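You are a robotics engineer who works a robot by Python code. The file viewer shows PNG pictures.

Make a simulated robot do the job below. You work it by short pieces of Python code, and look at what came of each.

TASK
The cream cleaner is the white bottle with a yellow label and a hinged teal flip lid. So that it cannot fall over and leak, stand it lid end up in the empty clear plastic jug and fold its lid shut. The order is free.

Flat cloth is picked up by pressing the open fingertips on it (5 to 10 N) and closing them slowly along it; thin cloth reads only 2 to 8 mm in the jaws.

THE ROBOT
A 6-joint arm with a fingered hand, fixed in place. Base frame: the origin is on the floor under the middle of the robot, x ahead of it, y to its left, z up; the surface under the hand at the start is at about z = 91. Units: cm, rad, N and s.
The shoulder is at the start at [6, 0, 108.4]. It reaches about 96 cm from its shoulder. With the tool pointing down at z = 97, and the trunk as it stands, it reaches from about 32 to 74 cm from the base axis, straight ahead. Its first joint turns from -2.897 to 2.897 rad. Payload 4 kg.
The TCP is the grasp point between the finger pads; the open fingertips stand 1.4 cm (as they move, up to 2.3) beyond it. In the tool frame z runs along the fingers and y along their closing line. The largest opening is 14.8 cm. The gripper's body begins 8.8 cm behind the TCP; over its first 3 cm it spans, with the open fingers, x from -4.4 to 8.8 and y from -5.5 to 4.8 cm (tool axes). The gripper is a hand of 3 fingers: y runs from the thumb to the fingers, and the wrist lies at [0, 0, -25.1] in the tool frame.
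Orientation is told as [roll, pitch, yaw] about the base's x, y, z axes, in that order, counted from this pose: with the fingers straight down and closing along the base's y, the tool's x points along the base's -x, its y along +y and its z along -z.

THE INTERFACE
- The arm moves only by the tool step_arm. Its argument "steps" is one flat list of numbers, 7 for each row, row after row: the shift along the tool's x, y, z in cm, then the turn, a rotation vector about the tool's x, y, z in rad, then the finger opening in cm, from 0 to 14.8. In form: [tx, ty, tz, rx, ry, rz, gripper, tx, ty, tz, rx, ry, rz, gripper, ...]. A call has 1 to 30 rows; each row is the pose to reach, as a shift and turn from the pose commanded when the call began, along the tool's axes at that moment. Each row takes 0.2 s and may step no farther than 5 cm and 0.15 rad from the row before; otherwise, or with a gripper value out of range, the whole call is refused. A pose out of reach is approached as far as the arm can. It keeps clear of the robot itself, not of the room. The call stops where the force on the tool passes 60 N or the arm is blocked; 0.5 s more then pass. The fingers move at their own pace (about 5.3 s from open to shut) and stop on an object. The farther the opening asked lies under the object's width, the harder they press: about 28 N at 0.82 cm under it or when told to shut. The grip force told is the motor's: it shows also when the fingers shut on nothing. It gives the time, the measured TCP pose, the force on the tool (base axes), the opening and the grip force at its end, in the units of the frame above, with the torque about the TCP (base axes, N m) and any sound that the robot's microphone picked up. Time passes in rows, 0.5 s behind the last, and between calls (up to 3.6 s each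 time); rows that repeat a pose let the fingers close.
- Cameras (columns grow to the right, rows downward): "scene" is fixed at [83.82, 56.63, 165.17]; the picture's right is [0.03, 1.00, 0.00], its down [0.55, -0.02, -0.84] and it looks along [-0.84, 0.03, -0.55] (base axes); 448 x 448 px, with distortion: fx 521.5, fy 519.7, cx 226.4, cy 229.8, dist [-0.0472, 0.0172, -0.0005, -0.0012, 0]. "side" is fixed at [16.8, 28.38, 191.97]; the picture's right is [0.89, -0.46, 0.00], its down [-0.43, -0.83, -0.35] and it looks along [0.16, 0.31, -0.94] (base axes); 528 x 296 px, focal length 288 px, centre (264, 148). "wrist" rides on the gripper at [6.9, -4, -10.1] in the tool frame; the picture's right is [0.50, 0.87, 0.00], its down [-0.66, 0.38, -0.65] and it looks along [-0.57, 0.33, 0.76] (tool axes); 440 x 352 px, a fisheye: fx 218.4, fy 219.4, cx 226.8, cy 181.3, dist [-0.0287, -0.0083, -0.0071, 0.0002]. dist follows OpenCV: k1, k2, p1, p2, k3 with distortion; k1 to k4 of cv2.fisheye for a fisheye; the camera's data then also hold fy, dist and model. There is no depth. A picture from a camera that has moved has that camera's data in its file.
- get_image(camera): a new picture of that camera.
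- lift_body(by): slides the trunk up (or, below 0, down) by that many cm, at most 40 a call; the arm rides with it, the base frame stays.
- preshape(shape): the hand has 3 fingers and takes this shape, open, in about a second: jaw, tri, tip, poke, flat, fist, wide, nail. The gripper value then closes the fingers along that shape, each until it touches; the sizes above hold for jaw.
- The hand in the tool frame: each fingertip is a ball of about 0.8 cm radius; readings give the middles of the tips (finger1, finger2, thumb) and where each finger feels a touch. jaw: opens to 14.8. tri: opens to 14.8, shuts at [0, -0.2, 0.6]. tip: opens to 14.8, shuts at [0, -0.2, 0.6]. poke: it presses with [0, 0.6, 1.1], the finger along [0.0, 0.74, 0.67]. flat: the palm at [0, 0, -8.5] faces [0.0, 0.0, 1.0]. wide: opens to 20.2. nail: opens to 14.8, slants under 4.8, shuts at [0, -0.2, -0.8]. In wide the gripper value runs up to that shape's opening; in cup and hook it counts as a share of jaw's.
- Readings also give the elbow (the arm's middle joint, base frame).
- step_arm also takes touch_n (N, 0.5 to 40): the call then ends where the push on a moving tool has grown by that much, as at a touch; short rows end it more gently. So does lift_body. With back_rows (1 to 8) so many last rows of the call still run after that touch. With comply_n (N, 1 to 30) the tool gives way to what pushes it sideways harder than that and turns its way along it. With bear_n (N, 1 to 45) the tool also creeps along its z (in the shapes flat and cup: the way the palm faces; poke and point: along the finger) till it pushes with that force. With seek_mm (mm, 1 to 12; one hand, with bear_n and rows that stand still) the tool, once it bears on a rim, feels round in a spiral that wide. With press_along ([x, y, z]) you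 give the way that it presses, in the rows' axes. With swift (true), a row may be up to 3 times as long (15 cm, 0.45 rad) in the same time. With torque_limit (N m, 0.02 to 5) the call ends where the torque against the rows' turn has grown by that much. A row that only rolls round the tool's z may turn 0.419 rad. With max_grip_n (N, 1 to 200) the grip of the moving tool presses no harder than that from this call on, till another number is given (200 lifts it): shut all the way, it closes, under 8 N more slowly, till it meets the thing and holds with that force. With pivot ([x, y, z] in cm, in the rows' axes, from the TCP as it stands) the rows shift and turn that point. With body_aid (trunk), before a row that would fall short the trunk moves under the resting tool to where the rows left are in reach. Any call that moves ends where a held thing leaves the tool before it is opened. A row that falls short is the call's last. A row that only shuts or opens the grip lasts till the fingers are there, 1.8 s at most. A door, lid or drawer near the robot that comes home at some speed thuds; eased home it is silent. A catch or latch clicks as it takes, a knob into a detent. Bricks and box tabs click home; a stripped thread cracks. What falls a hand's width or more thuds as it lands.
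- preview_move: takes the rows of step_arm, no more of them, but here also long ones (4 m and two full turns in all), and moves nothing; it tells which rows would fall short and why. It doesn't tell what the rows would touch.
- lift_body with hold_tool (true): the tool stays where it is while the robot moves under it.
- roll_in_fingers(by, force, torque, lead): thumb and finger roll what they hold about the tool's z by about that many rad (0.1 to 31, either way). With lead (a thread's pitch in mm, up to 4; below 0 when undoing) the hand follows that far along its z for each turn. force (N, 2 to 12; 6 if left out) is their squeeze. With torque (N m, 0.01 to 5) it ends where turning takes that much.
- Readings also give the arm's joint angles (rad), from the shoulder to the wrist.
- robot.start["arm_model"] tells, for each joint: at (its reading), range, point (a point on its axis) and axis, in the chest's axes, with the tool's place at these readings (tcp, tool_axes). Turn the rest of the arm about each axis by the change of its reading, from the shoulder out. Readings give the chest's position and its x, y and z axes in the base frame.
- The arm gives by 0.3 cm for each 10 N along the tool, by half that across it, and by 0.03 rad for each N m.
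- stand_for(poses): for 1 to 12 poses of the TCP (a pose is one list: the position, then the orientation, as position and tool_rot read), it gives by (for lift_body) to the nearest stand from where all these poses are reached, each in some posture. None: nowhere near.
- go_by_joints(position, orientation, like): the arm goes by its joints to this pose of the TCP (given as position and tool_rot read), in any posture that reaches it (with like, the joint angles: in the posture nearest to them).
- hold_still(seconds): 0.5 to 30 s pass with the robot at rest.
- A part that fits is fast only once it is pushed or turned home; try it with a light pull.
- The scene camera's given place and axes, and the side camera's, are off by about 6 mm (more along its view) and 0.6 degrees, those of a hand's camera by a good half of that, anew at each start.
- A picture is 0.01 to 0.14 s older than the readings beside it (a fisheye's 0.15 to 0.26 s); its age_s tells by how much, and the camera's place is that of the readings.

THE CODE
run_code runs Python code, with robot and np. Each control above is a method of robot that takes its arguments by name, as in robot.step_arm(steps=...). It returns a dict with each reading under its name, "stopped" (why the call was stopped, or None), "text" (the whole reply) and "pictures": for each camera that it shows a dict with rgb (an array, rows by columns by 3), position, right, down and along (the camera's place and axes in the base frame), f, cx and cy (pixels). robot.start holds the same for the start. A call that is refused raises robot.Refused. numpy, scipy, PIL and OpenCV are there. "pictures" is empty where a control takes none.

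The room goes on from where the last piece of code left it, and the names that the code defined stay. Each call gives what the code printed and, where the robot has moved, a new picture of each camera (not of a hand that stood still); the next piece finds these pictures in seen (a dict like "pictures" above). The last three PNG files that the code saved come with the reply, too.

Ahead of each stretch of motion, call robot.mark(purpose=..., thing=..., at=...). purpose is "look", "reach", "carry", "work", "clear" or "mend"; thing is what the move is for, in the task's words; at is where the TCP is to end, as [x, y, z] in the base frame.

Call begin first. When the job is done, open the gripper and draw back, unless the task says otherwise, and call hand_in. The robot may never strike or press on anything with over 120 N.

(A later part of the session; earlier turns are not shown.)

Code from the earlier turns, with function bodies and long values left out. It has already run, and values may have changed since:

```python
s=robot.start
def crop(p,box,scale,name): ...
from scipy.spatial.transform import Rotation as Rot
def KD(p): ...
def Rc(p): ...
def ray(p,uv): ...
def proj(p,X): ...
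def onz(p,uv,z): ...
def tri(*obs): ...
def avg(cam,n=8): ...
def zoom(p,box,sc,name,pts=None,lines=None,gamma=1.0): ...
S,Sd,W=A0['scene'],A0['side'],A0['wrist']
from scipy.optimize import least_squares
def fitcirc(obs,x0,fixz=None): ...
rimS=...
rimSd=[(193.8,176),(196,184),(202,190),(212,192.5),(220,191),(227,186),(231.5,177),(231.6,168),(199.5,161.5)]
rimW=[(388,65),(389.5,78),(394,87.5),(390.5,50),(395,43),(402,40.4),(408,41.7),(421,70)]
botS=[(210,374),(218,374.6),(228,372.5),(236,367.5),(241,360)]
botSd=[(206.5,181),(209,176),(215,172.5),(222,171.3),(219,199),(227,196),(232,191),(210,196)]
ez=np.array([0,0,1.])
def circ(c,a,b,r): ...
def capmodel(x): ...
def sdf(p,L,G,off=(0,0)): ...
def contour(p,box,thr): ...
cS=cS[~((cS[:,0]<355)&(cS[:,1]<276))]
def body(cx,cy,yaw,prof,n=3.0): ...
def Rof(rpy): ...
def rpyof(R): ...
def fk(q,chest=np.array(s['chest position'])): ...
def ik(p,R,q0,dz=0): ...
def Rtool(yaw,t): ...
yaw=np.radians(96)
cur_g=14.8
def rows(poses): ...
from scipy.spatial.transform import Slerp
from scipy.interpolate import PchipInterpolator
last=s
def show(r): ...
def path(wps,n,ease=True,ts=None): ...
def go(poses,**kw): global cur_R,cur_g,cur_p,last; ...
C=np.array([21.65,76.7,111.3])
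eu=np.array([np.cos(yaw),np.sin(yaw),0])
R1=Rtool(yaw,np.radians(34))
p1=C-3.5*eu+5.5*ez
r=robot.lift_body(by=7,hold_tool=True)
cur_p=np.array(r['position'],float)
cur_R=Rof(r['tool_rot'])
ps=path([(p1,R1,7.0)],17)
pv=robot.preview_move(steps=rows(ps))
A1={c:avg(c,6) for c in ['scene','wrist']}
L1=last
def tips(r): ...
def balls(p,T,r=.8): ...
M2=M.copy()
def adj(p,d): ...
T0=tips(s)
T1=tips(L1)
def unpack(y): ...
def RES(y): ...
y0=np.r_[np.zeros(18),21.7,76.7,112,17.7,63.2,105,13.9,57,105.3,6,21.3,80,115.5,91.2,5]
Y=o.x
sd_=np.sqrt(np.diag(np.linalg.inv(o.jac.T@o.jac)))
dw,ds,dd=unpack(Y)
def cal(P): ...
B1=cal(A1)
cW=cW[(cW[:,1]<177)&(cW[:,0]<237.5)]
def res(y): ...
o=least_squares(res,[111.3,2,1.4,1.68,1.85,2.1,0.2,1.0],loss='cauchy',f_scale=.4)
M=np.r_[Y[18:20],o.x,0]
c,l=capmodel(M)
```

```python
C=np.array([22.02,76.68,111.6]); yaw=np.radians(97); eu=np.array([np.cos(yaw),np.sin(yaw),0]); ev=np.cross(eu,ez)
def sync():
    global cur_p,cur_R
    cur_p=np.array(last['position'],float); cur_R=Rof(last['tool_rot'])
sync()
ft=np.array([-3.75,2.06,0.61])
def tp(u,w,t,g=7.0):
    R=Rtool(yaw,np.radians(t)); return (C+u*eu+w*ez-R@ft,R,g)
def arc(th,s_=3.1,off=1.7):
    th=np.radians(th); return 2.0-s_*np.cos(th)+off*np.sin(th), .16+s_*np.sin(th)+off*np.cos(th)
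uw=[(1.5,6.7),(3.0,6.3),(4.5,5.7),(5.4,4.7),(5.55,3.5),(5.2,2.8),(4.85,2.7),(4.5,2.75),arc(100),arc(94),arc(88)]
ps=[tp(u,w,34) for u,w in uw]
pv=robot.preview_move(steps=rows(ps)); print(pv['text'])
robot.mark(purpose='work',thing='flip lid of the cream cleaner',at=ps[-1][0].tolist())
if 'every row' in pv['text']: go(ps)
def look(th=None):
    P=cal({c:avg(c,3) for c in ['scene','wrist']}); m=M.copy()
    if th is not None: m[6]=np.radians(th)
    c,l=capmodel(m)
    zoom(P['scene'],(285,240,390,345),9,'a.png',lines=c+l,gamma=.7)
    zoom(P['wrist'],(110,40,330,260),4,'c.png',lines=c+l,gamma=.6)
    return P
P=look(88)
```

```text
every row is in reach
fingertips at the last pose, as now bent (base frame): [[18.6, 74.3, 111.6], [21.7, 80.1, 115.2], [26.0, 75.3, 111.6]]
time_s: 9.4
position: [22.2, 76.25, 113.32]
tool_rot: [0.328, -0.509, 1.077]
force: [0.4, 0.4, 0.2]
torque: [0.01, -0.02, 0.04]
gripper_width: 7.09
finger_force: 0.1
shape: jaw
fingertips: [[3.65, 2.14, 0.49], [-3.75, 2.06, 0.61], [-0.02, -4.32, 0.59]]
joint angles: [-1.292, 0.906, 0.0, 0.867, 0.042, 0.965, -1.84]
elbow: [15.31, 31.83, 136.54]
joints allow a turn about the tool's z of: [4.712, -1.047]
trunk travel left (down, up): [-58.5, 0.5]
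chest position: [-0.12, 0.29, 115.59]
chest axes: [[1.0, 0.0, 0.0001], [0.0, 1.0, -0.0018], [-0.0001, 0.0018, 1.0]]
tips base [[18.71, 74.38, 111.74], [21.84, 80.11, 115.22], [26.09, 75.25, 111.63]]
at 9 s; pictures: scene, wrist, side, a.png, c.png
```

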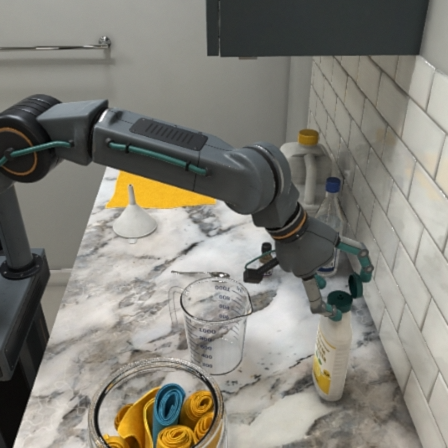

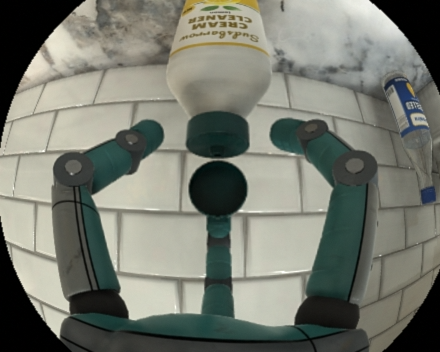

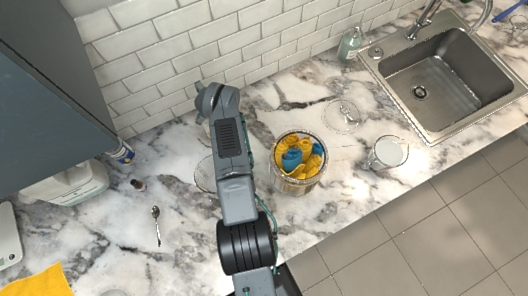

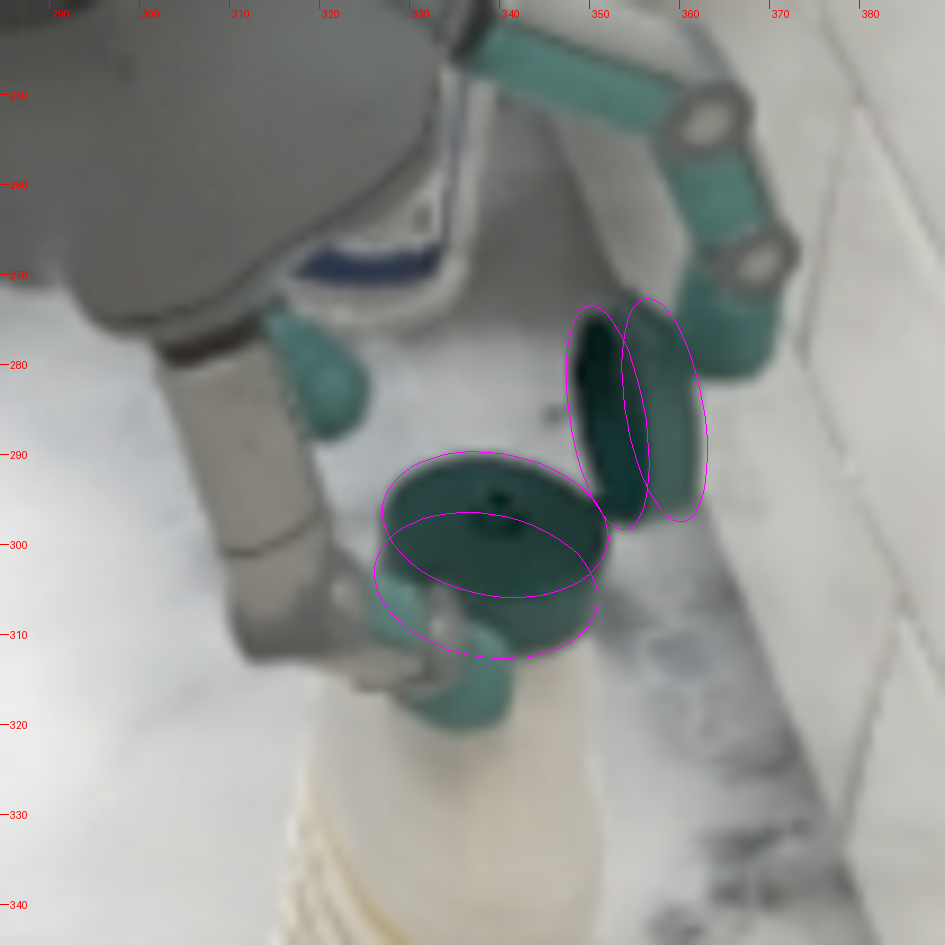

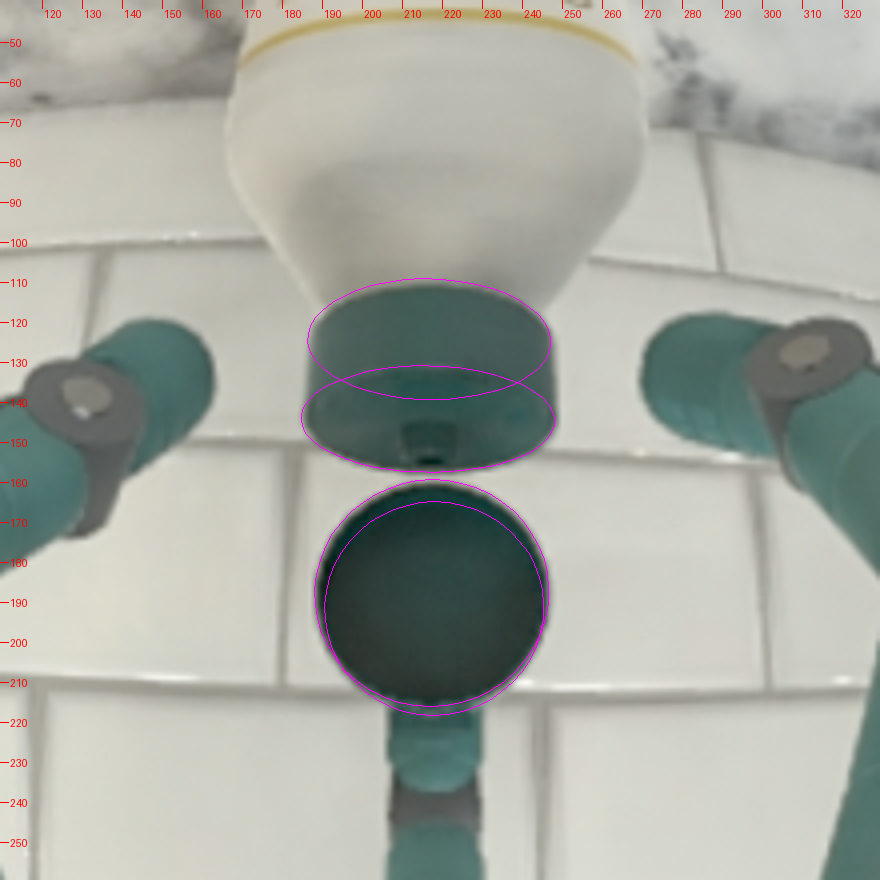

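```python
sync()
ths=np.linspace(88,8,10)[1:]
ps=[tp(*arc(th,np.interp(th,[0,88],[2.6,3.35])),np.interp(th,[8,88],[27,34])) for th in ths]
ps+=[tp(-.52,2.0,27),tp(-.6,1.8,27)]+[tp(-.6-.03*i,1.8-.13*i,27) for i in range(1,6)]
robot.mark(purpose='work',thing='flip lid of the cream cleaner',at=ps[-1][0].tolist())
go(ps,touch_n=16)
P=look(0)
```

```text
time_s: 13.3
position: [22.49, 71.89, 111.67]
tool_rot: [0.252, -0.411, 1.119]
force: [0.6, -0.3, 6.4]
torque: [0.25, 0.03, 0.04]
gripper_width: 7.24
finger_force: 0.0
shape: jaw
fingertips: [[3.65, 2.14, 0.49], [-3.87, 2.28, 0.57], [-0.02, -4.32, 0.59]]
touch: [-, [-4.02, 2.29, 1.4], -]
joint angles: [-1.281, 0.843, 0.0, 0.998, -0.026, 1.014, -1.85]
elbow: [15.0, 30.41, 138.67]
joints allow a turn about the tool's z of: [4.712, -1.047]
trunk travel left (down, up): [-58.5, 0.5]
chest position: [-0.13, 0.22, 115.6]
chest axes: [[1.0, 0.0, 0.0003], [0.0, 1.0, -0.0012], [-0.0003, 0.0012, 1.0]]
heard: click
tips base [[19.04, 69.82, 110.27], [21.92, 76.1, 113.23], [26.42, 70.74, 110.17]]
at 13 s; pictures: scene, wrist, side, a.png, c.png
```

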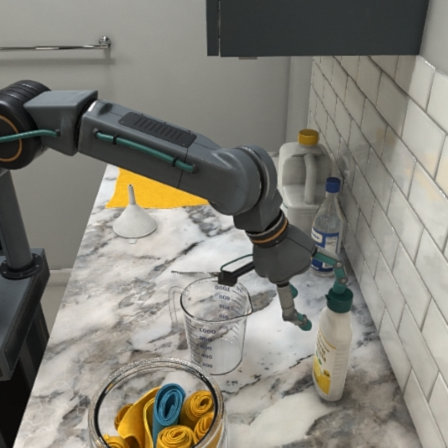

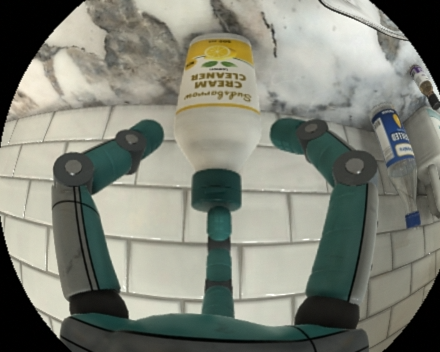

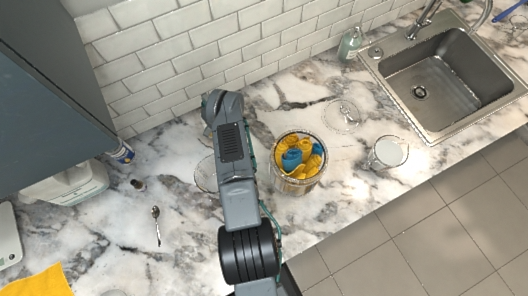

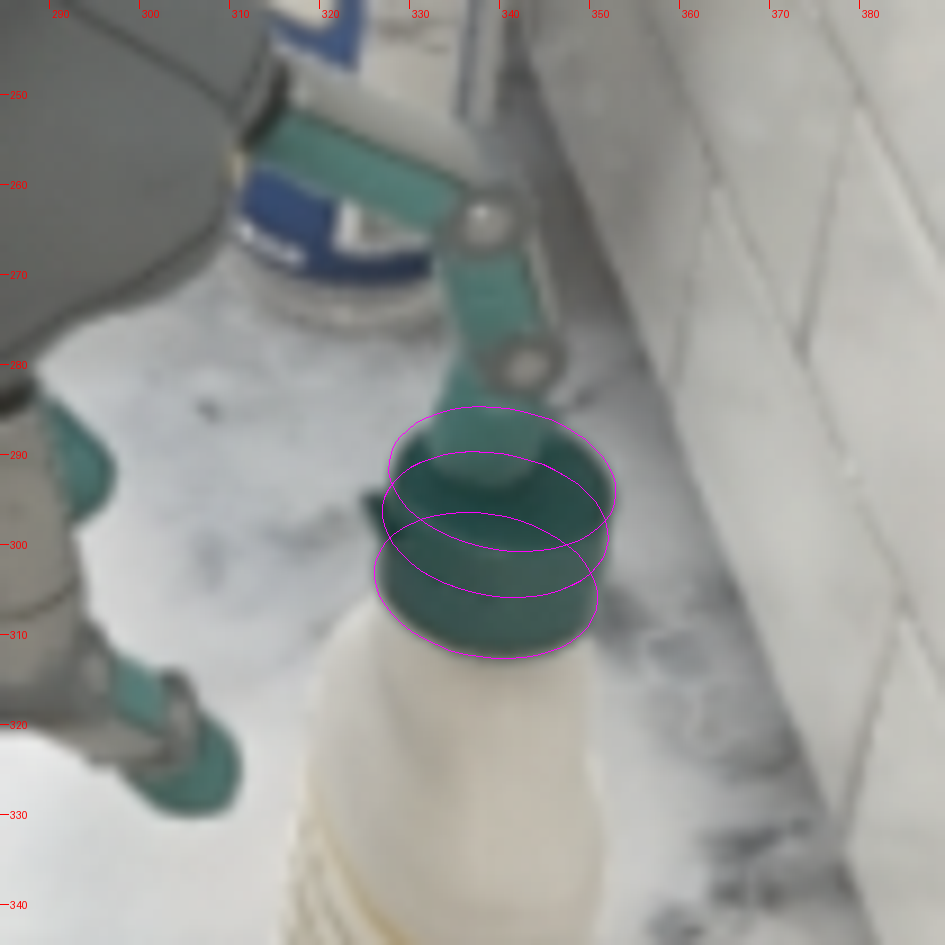

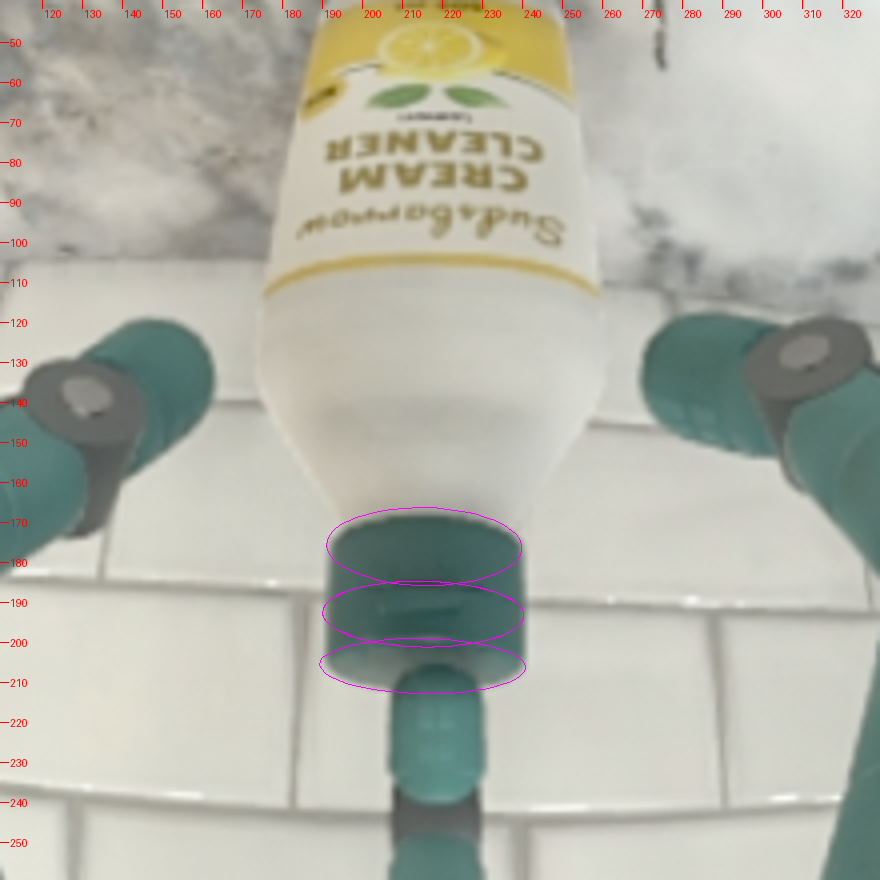

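```python
Rg=Rtool(yaw,np.radians(27)); pg=C-0.1*eu+0.03*ez-0.03*ev
robot.mark(purpose='reach',thing='cream cleaner',at=pg.tolist())
ps=[tp(u,w,27) for u,w in [(-.7,2.0),(-.3,2.6),(1.0,2.8),(2.5,2.6),(3.6,2.1)]]+[(pg,Rg,7.0)]
pv=robot.preview_move(steps=rows(ps)); print(pv['text'])
if 'every row' in pv['text']:
    go(ps); print('aim',pg)
    P=look(0)
```

```text
every row is in reach
fingertips at the last pose, as now bent (base frame): [[18.5, 74.5, 110.2], [21.3, 80.8, 113.2], [25.8, 75.4, 110.1]]
time_s: 15.1
position: [21.89, 76.63, 111.64]
tool_rot: [0.25, -0.402, 1.121]
force: [-0.7, -0.3, 0.0]
torque: [0.0, 0.02, -0.02]
gripper_width: 7.1
finger_force: 0.1
shape: jaw
fingertips: [[3.65, 2.14, 0.49], [-3.68, 2.18, 0.57], [-0.02, -4.32, 0.59]]
joint angles: [-1.311, 1.063, 0.0, 0.536, -0.175, 1.309, -1.847]
elbow: [15.41, 34.76, 131.31]
joints allow a turn about the tool's z of: [4.712, -1.047]
trunk travel left (down, up): [-58.5, 0.5]
chest position: [-0.12, 0.3, 115.59]
chest axes: [[1.0, 0.0, 0.0001], [0.0, 1.0, -0.0019], [-0.0001, 0.0019, 1.0]]
tips base [[18.44, 74.54, 110.26], [21.34, 80.66, 113.07], [25.81, 75.47, 110.14]]
aim [ 22.00241055  76.5770893  111.63      ]
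at 15 s; pictures: scene, wrist, side, a.png, c.png
```

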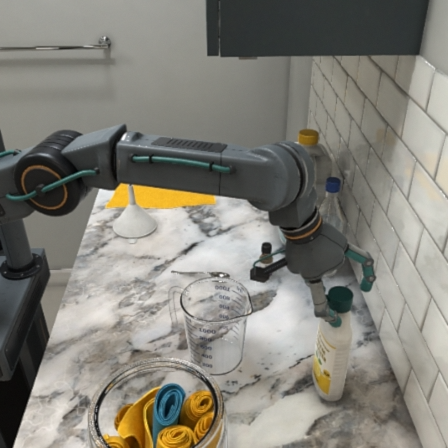

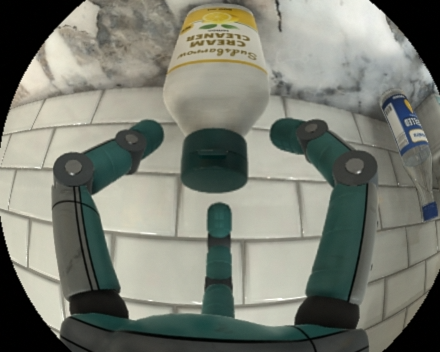

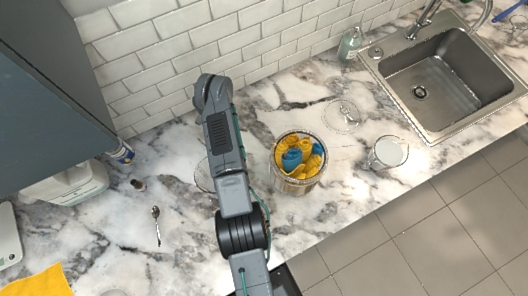

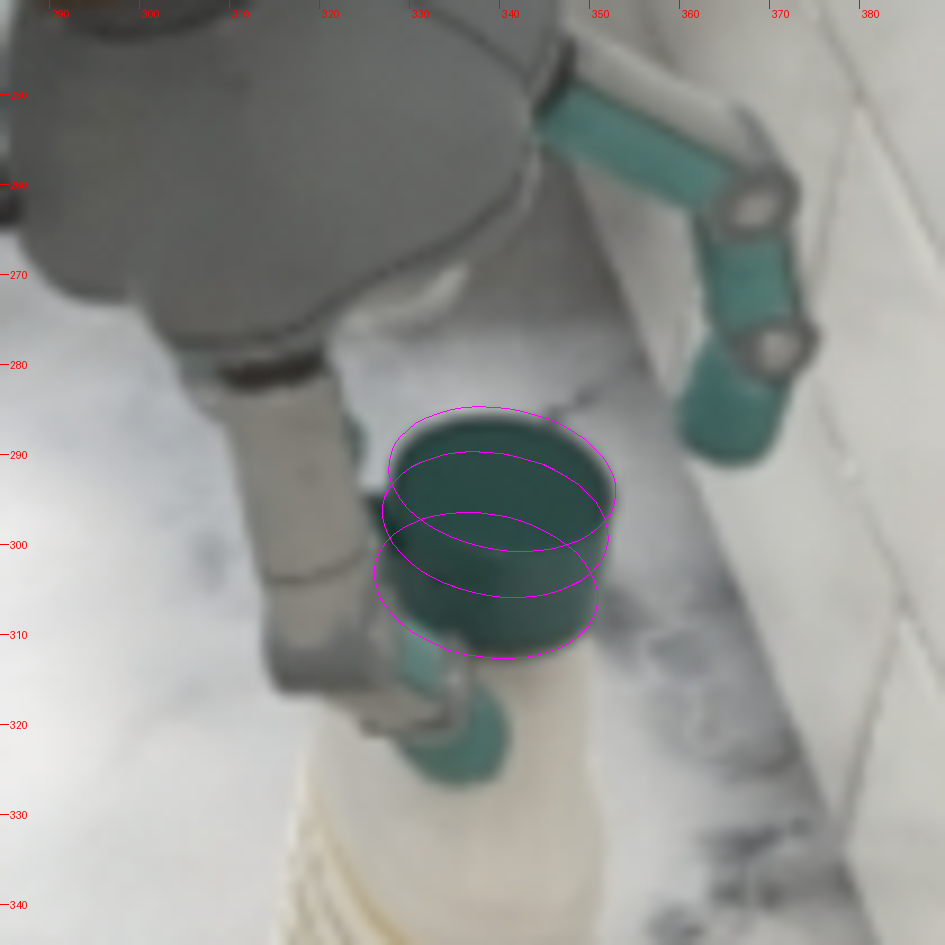

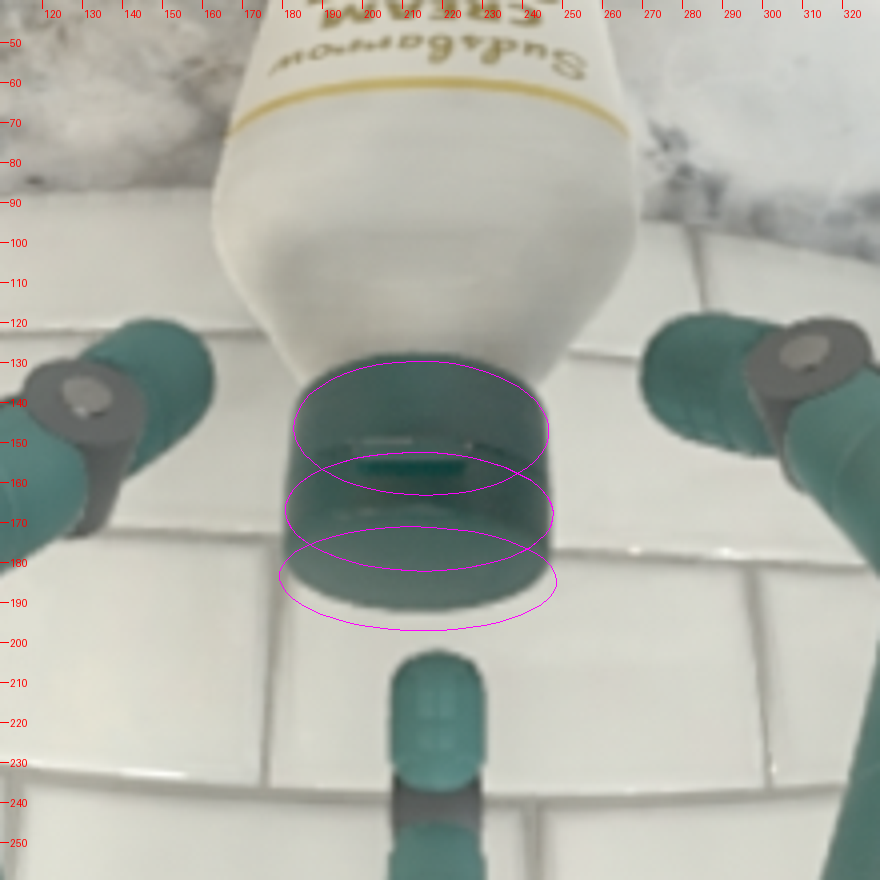

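```python
pg2=pg+np.array([.08,0,-.14])
robot.mark(purpose='reach',thing='cream cleaner',at=pg2.tolist())
go([(pg2,Rg,6.4),(pg2,Rg,2.5)])
P=look(0)
```

```text
time_s: 17.3
position: [22.05, 76.64, 111.44]
tool_rot: [0.242, -0.398, 1.123]
force: [-0.1, -0.7, -0.1]
torque: [-0.2, -0.05, 0.0]
gripper_width: 4.05
finger_force: 27.5
shape: jaw
fingertips: [[2.12, 1.32, 0.48], [-2.11, 1.32, 0.49], [-0.04, -2.62, 0.44]]
touch: [[1.8, 0.98, 0.47], [-1.82, 0.98, 0.26], [0.01, -2.24, 0.51]]
joint angles: [-1.309, 1.068, 0.0, 0.527, -0.18, 1.316, -1.848]
elbow: [15.33, 35.0, 130.86]
joints allow a turn about the tool's z of: [4.712, -1.047]
trunk travel left (down, up): [-58.5, 0.5]
chest position: [-0.18, 0.27, 115.48]
chest axes: [[1.0, 0.0, 0.0], [0.0, 1.0, -0.0021], [0.0, 0.0021, 1.0]]
tips base [[19.97, 75.54, 110.48], [21.66, 79.05, 112.11], [24.44, 75.99, 110.48]]
at 17 s; pictures: scene, wrist, side, a.png, c.png
```

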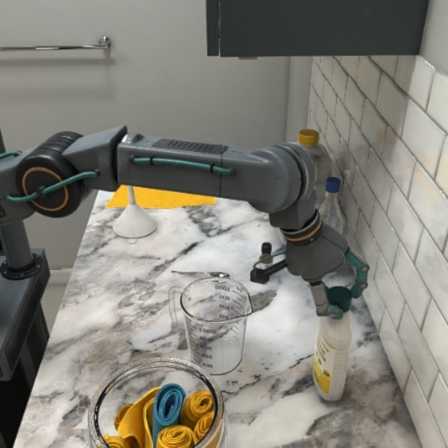

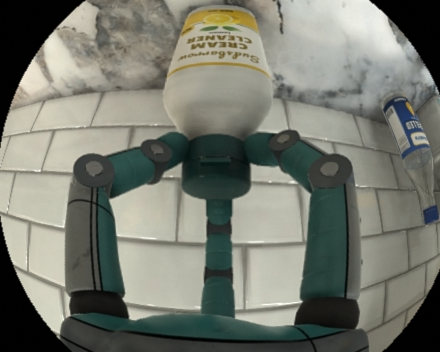

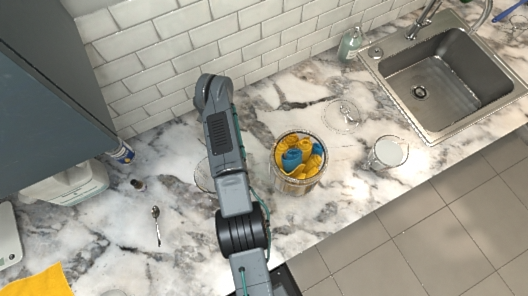

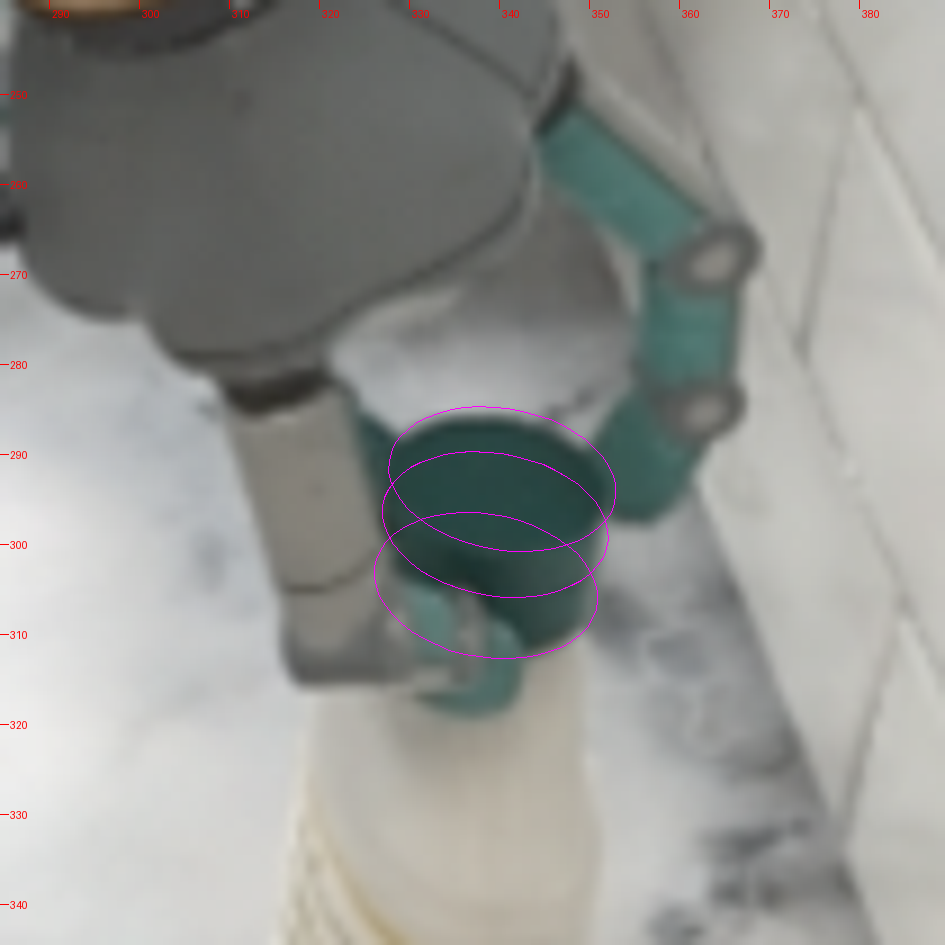

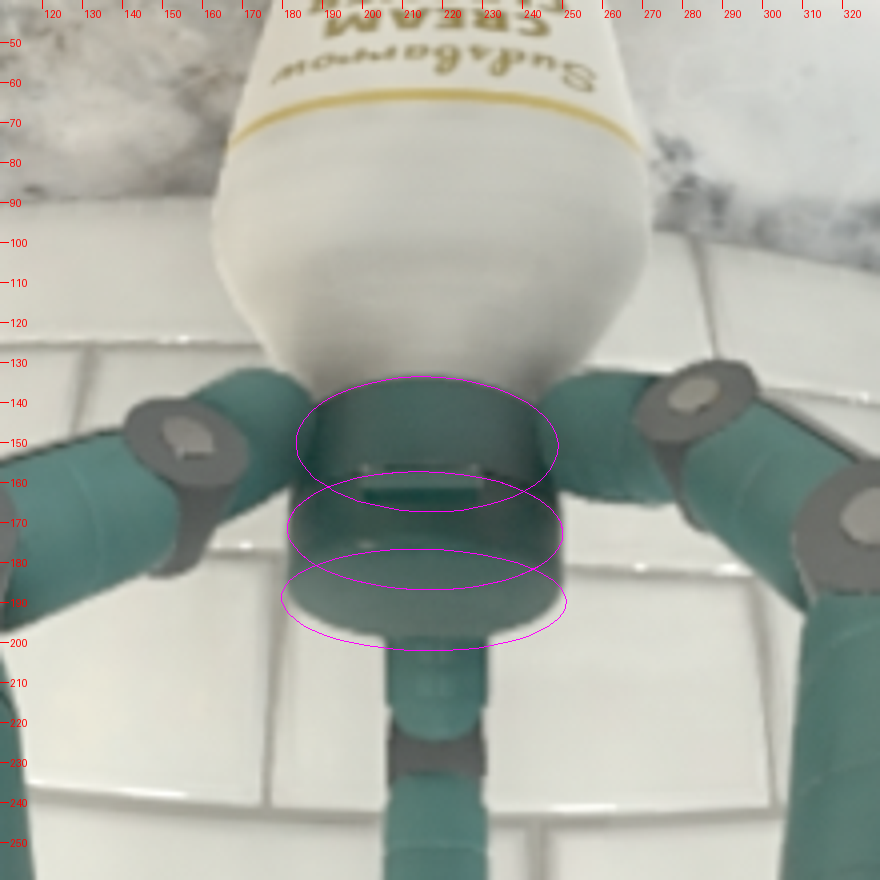

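```python
Pg=P; Lg=last
J=np.array([14.3,57.1,0])
robot.mark(purpose='carry',thing='cream cleaner',at=[14.3,57.1,111.7])
ps=[(pg2+np.array(d),Rg,2.5) for d in [(0,0,.3),(0,-.03,.7),(0,-.12,1.3),(-.05,-.35,2.0),(-.1,-.6,2.7),(-.15,-.75,3.1)]]
pv=robot.preview_move(steps=rows(ps)); print(pv['text'])
if 'every row' in pv['text']: go(ps)
def look2(box=(270,220,400,420),sc=6):
    P=cal({c:avg(c,4) for c in ['scene','wrist','side']}); m=M.copy(); d=np.array(last['position'])-np.array(Lg['position']); m[:3]+=d; m[2]-=.1; m[9]=.9
    c,l=capmodel(m); B=body(m[0],m[1],m[5],[(91.7+d[2],3.9,2.25),(105.5+d[2],3.9,2.25)])
    JJ=[circ([J[0],J[1],105.67],[1,0,0],[0,1,0],5.93),circ([J[0],J[1],91.6],[1,0,0],[0,1,0],4.98)]
    zoom(P['scene'],box,sc,'a.png',lines=c+l+B+JJ,gamma=.8)
    zoom(P['wrist'],(90,0,350,240),4,'c.png',lines=c+l+B+JJ,gamma=.7)
    return P
P=look2()
```

```text
every row is in reach
fingertips at the last pose, as now bent (base frame): [[19.8, 74.8, 113.6], [21.5, 78.2, 115.2], [24.2, 75.2, 113.5]]
time_s: 19.4
position: [21.92, 75.85, 114.56]
tool_rot: [0.248, -0.401, 1.121]
force: [0.5, 0.1, -7.1]
torque: [-0.04, -0.02, 0.02]
gripper_width: 4.09
finger_force: 27.8
shape: jaw
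fingertips: [[2.22, 1.12, 0.46], [-2.08, 1.25, 0.37], [-0.03, -2.71, 0.51]]
touch: [[1.79, 1.04, 0.48], [-1.69, 0.84, 0.11], [0.05, -2.17, 0.64]]
joint angles: [-1.307, 1.028, 0.0, 0.513, -0.204, 1.381, -1.862]
elbow: [15.09, 34.32, 132.46]
joints allow a turn about the tool's z of: [4.887, -1.047]
trunk travel left (down, up): [-58.5, 0.5]
chest position: [-0.18, 0.29, 115.48]
chest axes: [[1.0, 0.0, 0.0], [0.0, 1.0, -0.0024], [0.0, 0.0024, 1.0]]
tips base [[19.98, 74.59, 113.54], [21.59, 78.16, 115.32], [24.38, 75.19, 113.5]]
at 19 s; pictures: scene, wrist, side, a.png, c.png
```

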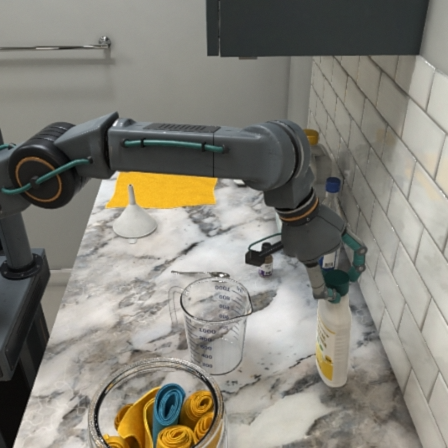

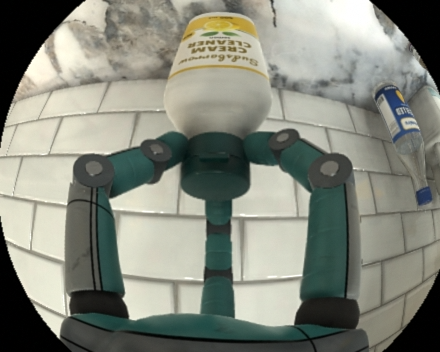

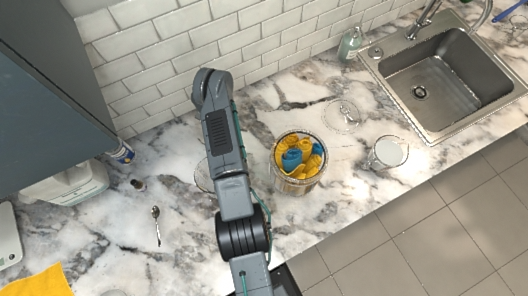

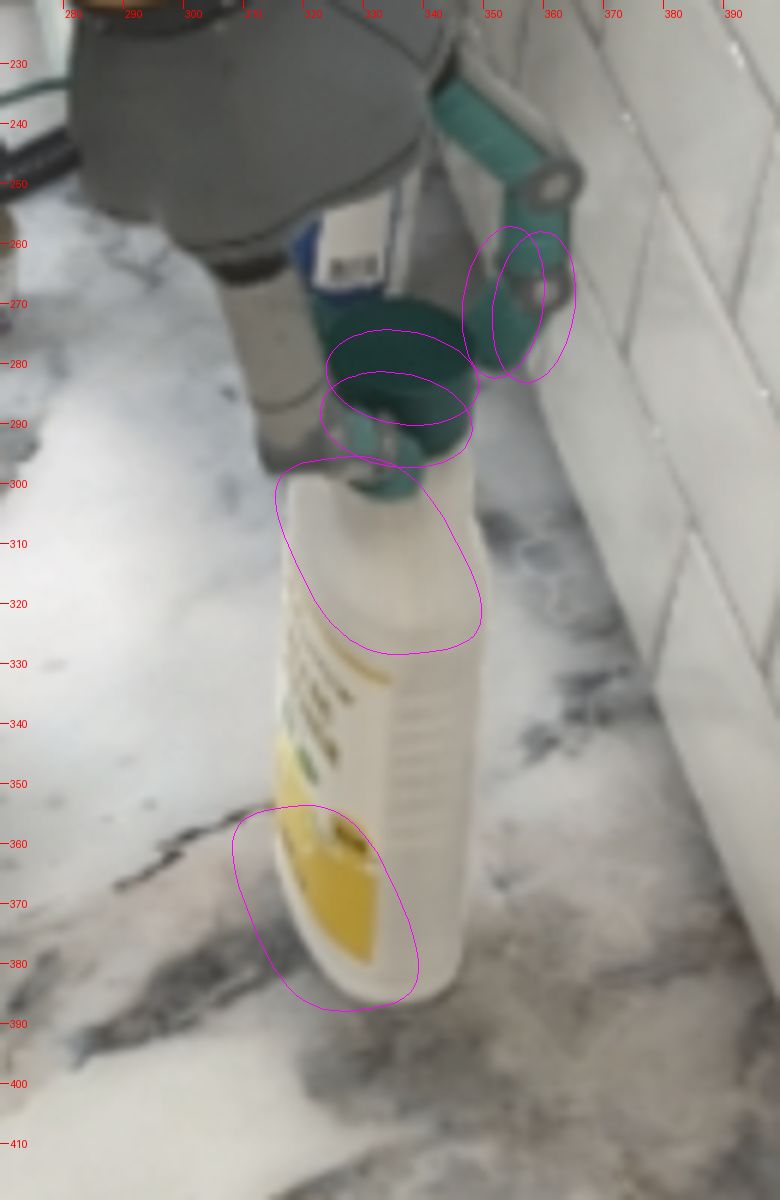

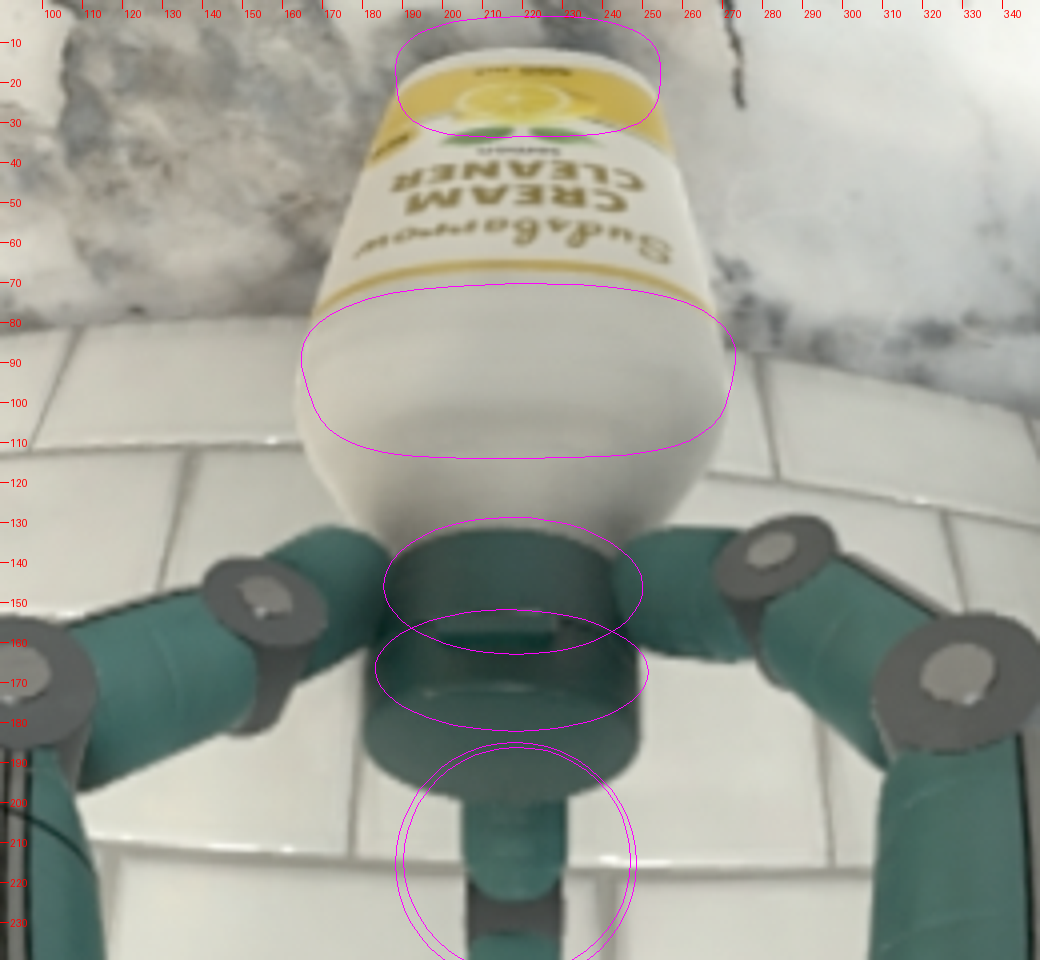

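```python
M[6]=0
Rj=Rtool(yaw,np.radians(21.5)); pj=np.array([14.33,57.0,128.0])
ps=path([([21.2,72.7,121.8],Rg,2.5),([19.8,68.7,127.3],Rg,2.5),([17.3,63,128.8],Rtool(yaw,np.radians(24.5)),2.5),(pj,Rj,2.5)],20)
pv=robot.preview_move(steps=rows(ps)); print(pv['text'])
if 'every row' in pv['text']: go(ps)
P=look2((150,150,290,385),5)
zoom(P['side'],(160,110,270,220),9,'b.png')
```

```text
every row is in reach
fingertips at the last pose, as now bent (base frame): [[12.3, 55.7, 127.0], [14.0, 59.4, 128.4], [16.7, 56.2, 127.0]]
time_s: 24.0
position: [14.29, 56.98, 127.92]
tool_rot: [0.191, -0.323, 1.145]
force: [0.6, -1.4, -7.2]
torque: [-0.03, 0.04, 0.01]
gripper_width: 4.13
finger_force: 28.0
shape: jaw
fingertips: [[2.22, 1.12, 0.46], [-2.08, 1.06, 0.42], [-0.03, -2.71, 0.51]]
touch: [[1.78, 0.92, 0.49], [-1.8, 0.86, 0.21], [0.0, -2.32, 0.59]]
joint angles: [-1.377, 0.354, 0.0, 1.319, -0.241, 1.311, -1.773]
elbow: [9.43, 16.8, 150.98]
joints allow a turn about the tool's z of: [4.712, -1.222]
trunk travel left (down, up): [-58.5, 0.5]
chest position: [-0.21, 0.22, 115.48]
chest axes: [[1.0, 0.0, 0.0003], [0.0, 1.0, -0.0017], [-0.0003, 0.0017, 1.0]]
tips base [[12.37, 55.62, 126.99], [14.11, 59.3, 128.38], [16.77, 56.24, 126.97]]
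at 24 s; pictures: scene, wrist, side, a.png, c.png, b.png
```

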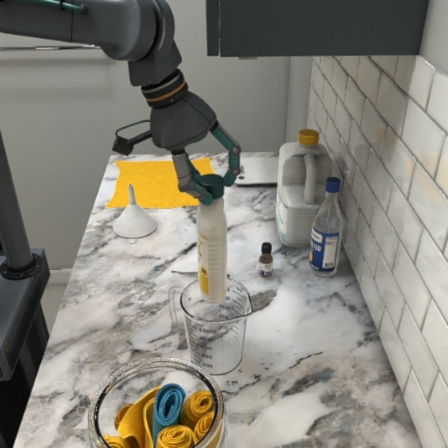

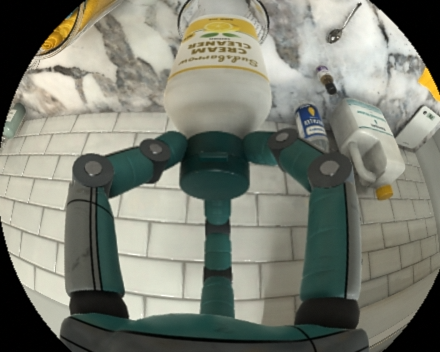

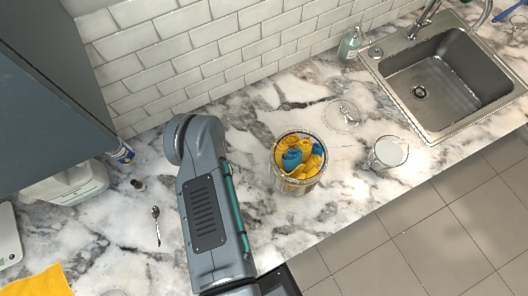

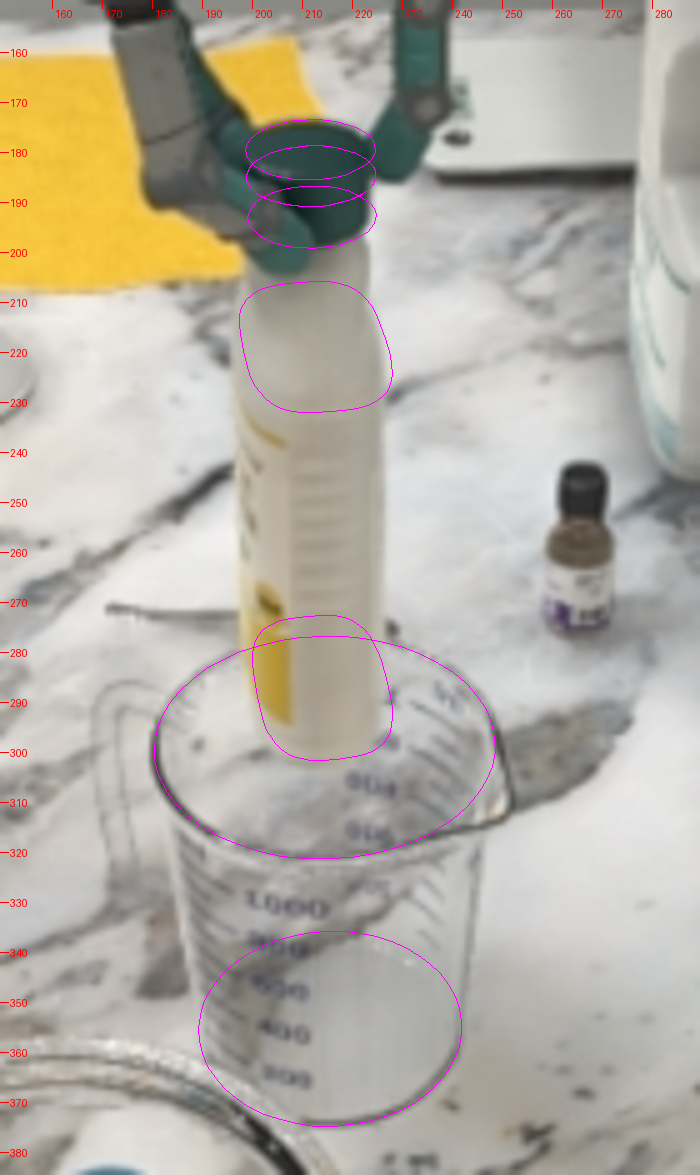

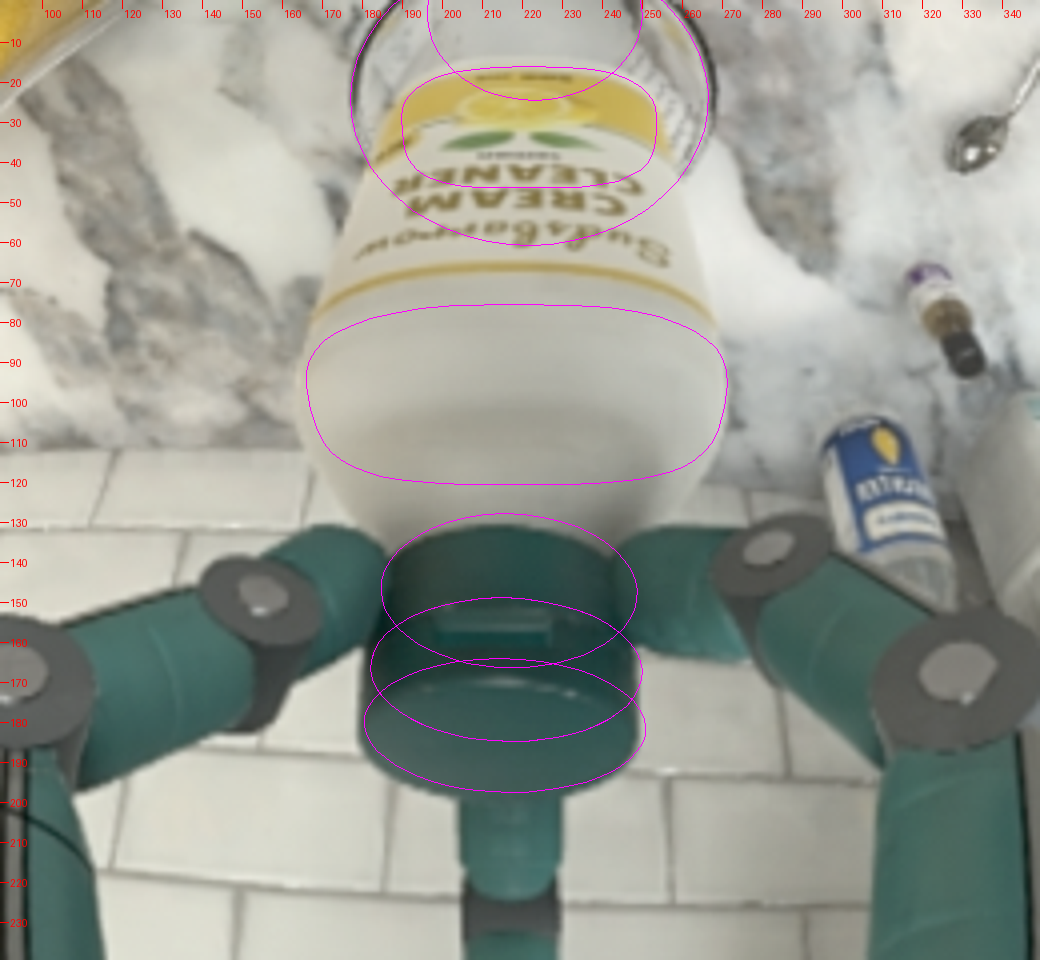

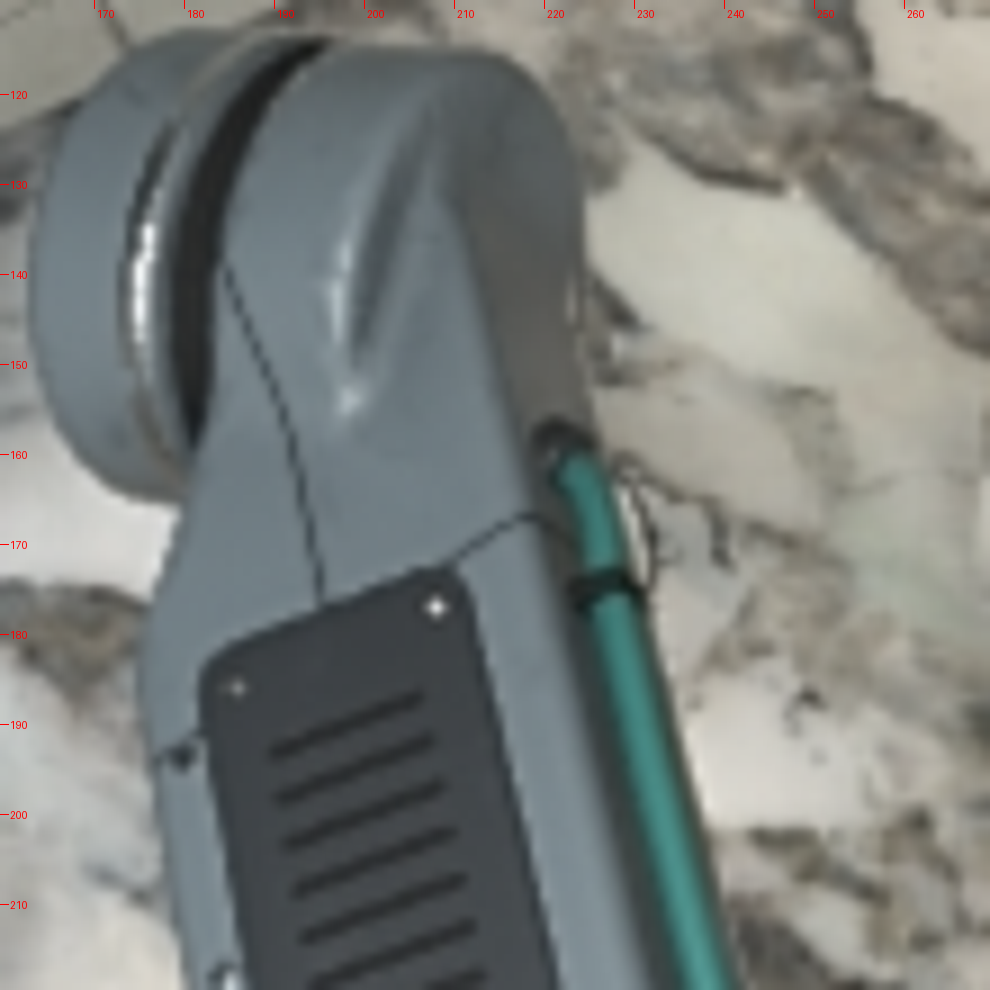

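```python
Rj2=Rtool(yaw,np.radians(22.3)); xy=[14.1,57.2]
robot.mark(purpose='carry',thing='cream cleaner',at=xy+[111.7])
r=go(path([(xy+[124],Rj2,2.5),(xy+[113.0],Rj2,2.5)],10))
if r['stopped'] is None and r['force'][2]<-5.5:
    go([(np.array(xy+[z]),Rj2,2.5) for z in np.arange(112.75,110.9,-.22)],touch_n=4.5)
P=look2((150,200,290,385),6)
```

```text
time_s: 26.9
position: [13.99, 56.98, 112.83]
tool_rot: [0.195, -0.333, 1.142]
force: [0.0, -0.2, -6.4]
torque: [-0.02, 0.02, -0.01]
gripper_width: 4.14
finger_force: 28.0
shape: jaw
fingertips: [[2.19, 1.09, 0.47], [-2.08, 1.06, 0.42], [-0.03, -2.71, 0.51]]
touch: [[1.85, 0.84, 0.56], [-1.7, 0.81, 0.15], [-0.03, -2.32, 0.6]]
joint angles: [-1.381, 0.433, 0.0, 1.693, -0.012, 0.763, -1.691]
elbow: [9.62, 19.53, 149.55]
joints allow a turn about the tool's z of: [4.712, -1.222]
trunk travel left (down, up): [-58.5, 0.5]
chest position: [-0.21, 0.22, 115.48]
chest axes: [[1.0, 0.0, 0.0002], [0.0, 1.0, -0.0018], [-0.0002, 0.0018, 1.0]]
tips base [[12.11, 55.65, 111.88], [13.82, 59.3, 113.31], [16.47, 56.25, 111.87]]
time_s: 29.1
position: [14.15, 57.13, 111.82]
tool_rot: [0.195, -0.333, 1.144]
force: [-0.6, 0.9, -4.9]
torque: [0.04, -0.02, 0.02]
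gripper_width: 4.21
finger_force: 27.9
shape: jaw
fingertips: [[2.13, 1.16, 0.42], [-2.08, 1.06, 0.42], [-0.03, -2.71, 0.51]]
touch: [[1.79, 0.89, 0.54], [-1.84, 0.79, 0.2], [0.01, -2.34, 0.57]]
joint angles: [-1.381, 0.449, 0.0, 1.703, 0.003, 0.73, -1.689]
elbow: [9.85, 20.37, 149.2]
joints allow a turn about the tool's z of: [4.712, -1.222]
trunk travel left (down, up): [-58.6, 0.4]
chest position: [0.04, 0.16, 115.51]
chest axes: [[1.0, 0.0, 0.0003], [0.0, 1.0, -0.0017], [-0.0003, 0.0017, 1.0]]
stopped in row 8: the force on the tool changed by as much as was asked; the commanded pose now lies on the row's line, as far along as the tool got
tips base [[12.23, 55.86, 110.95], [13.97, 59.45, 112.3], [16.63, 56.4, 110.86]]
at 29 s; pictures: scene, wrist, side, a.png, c.png
```

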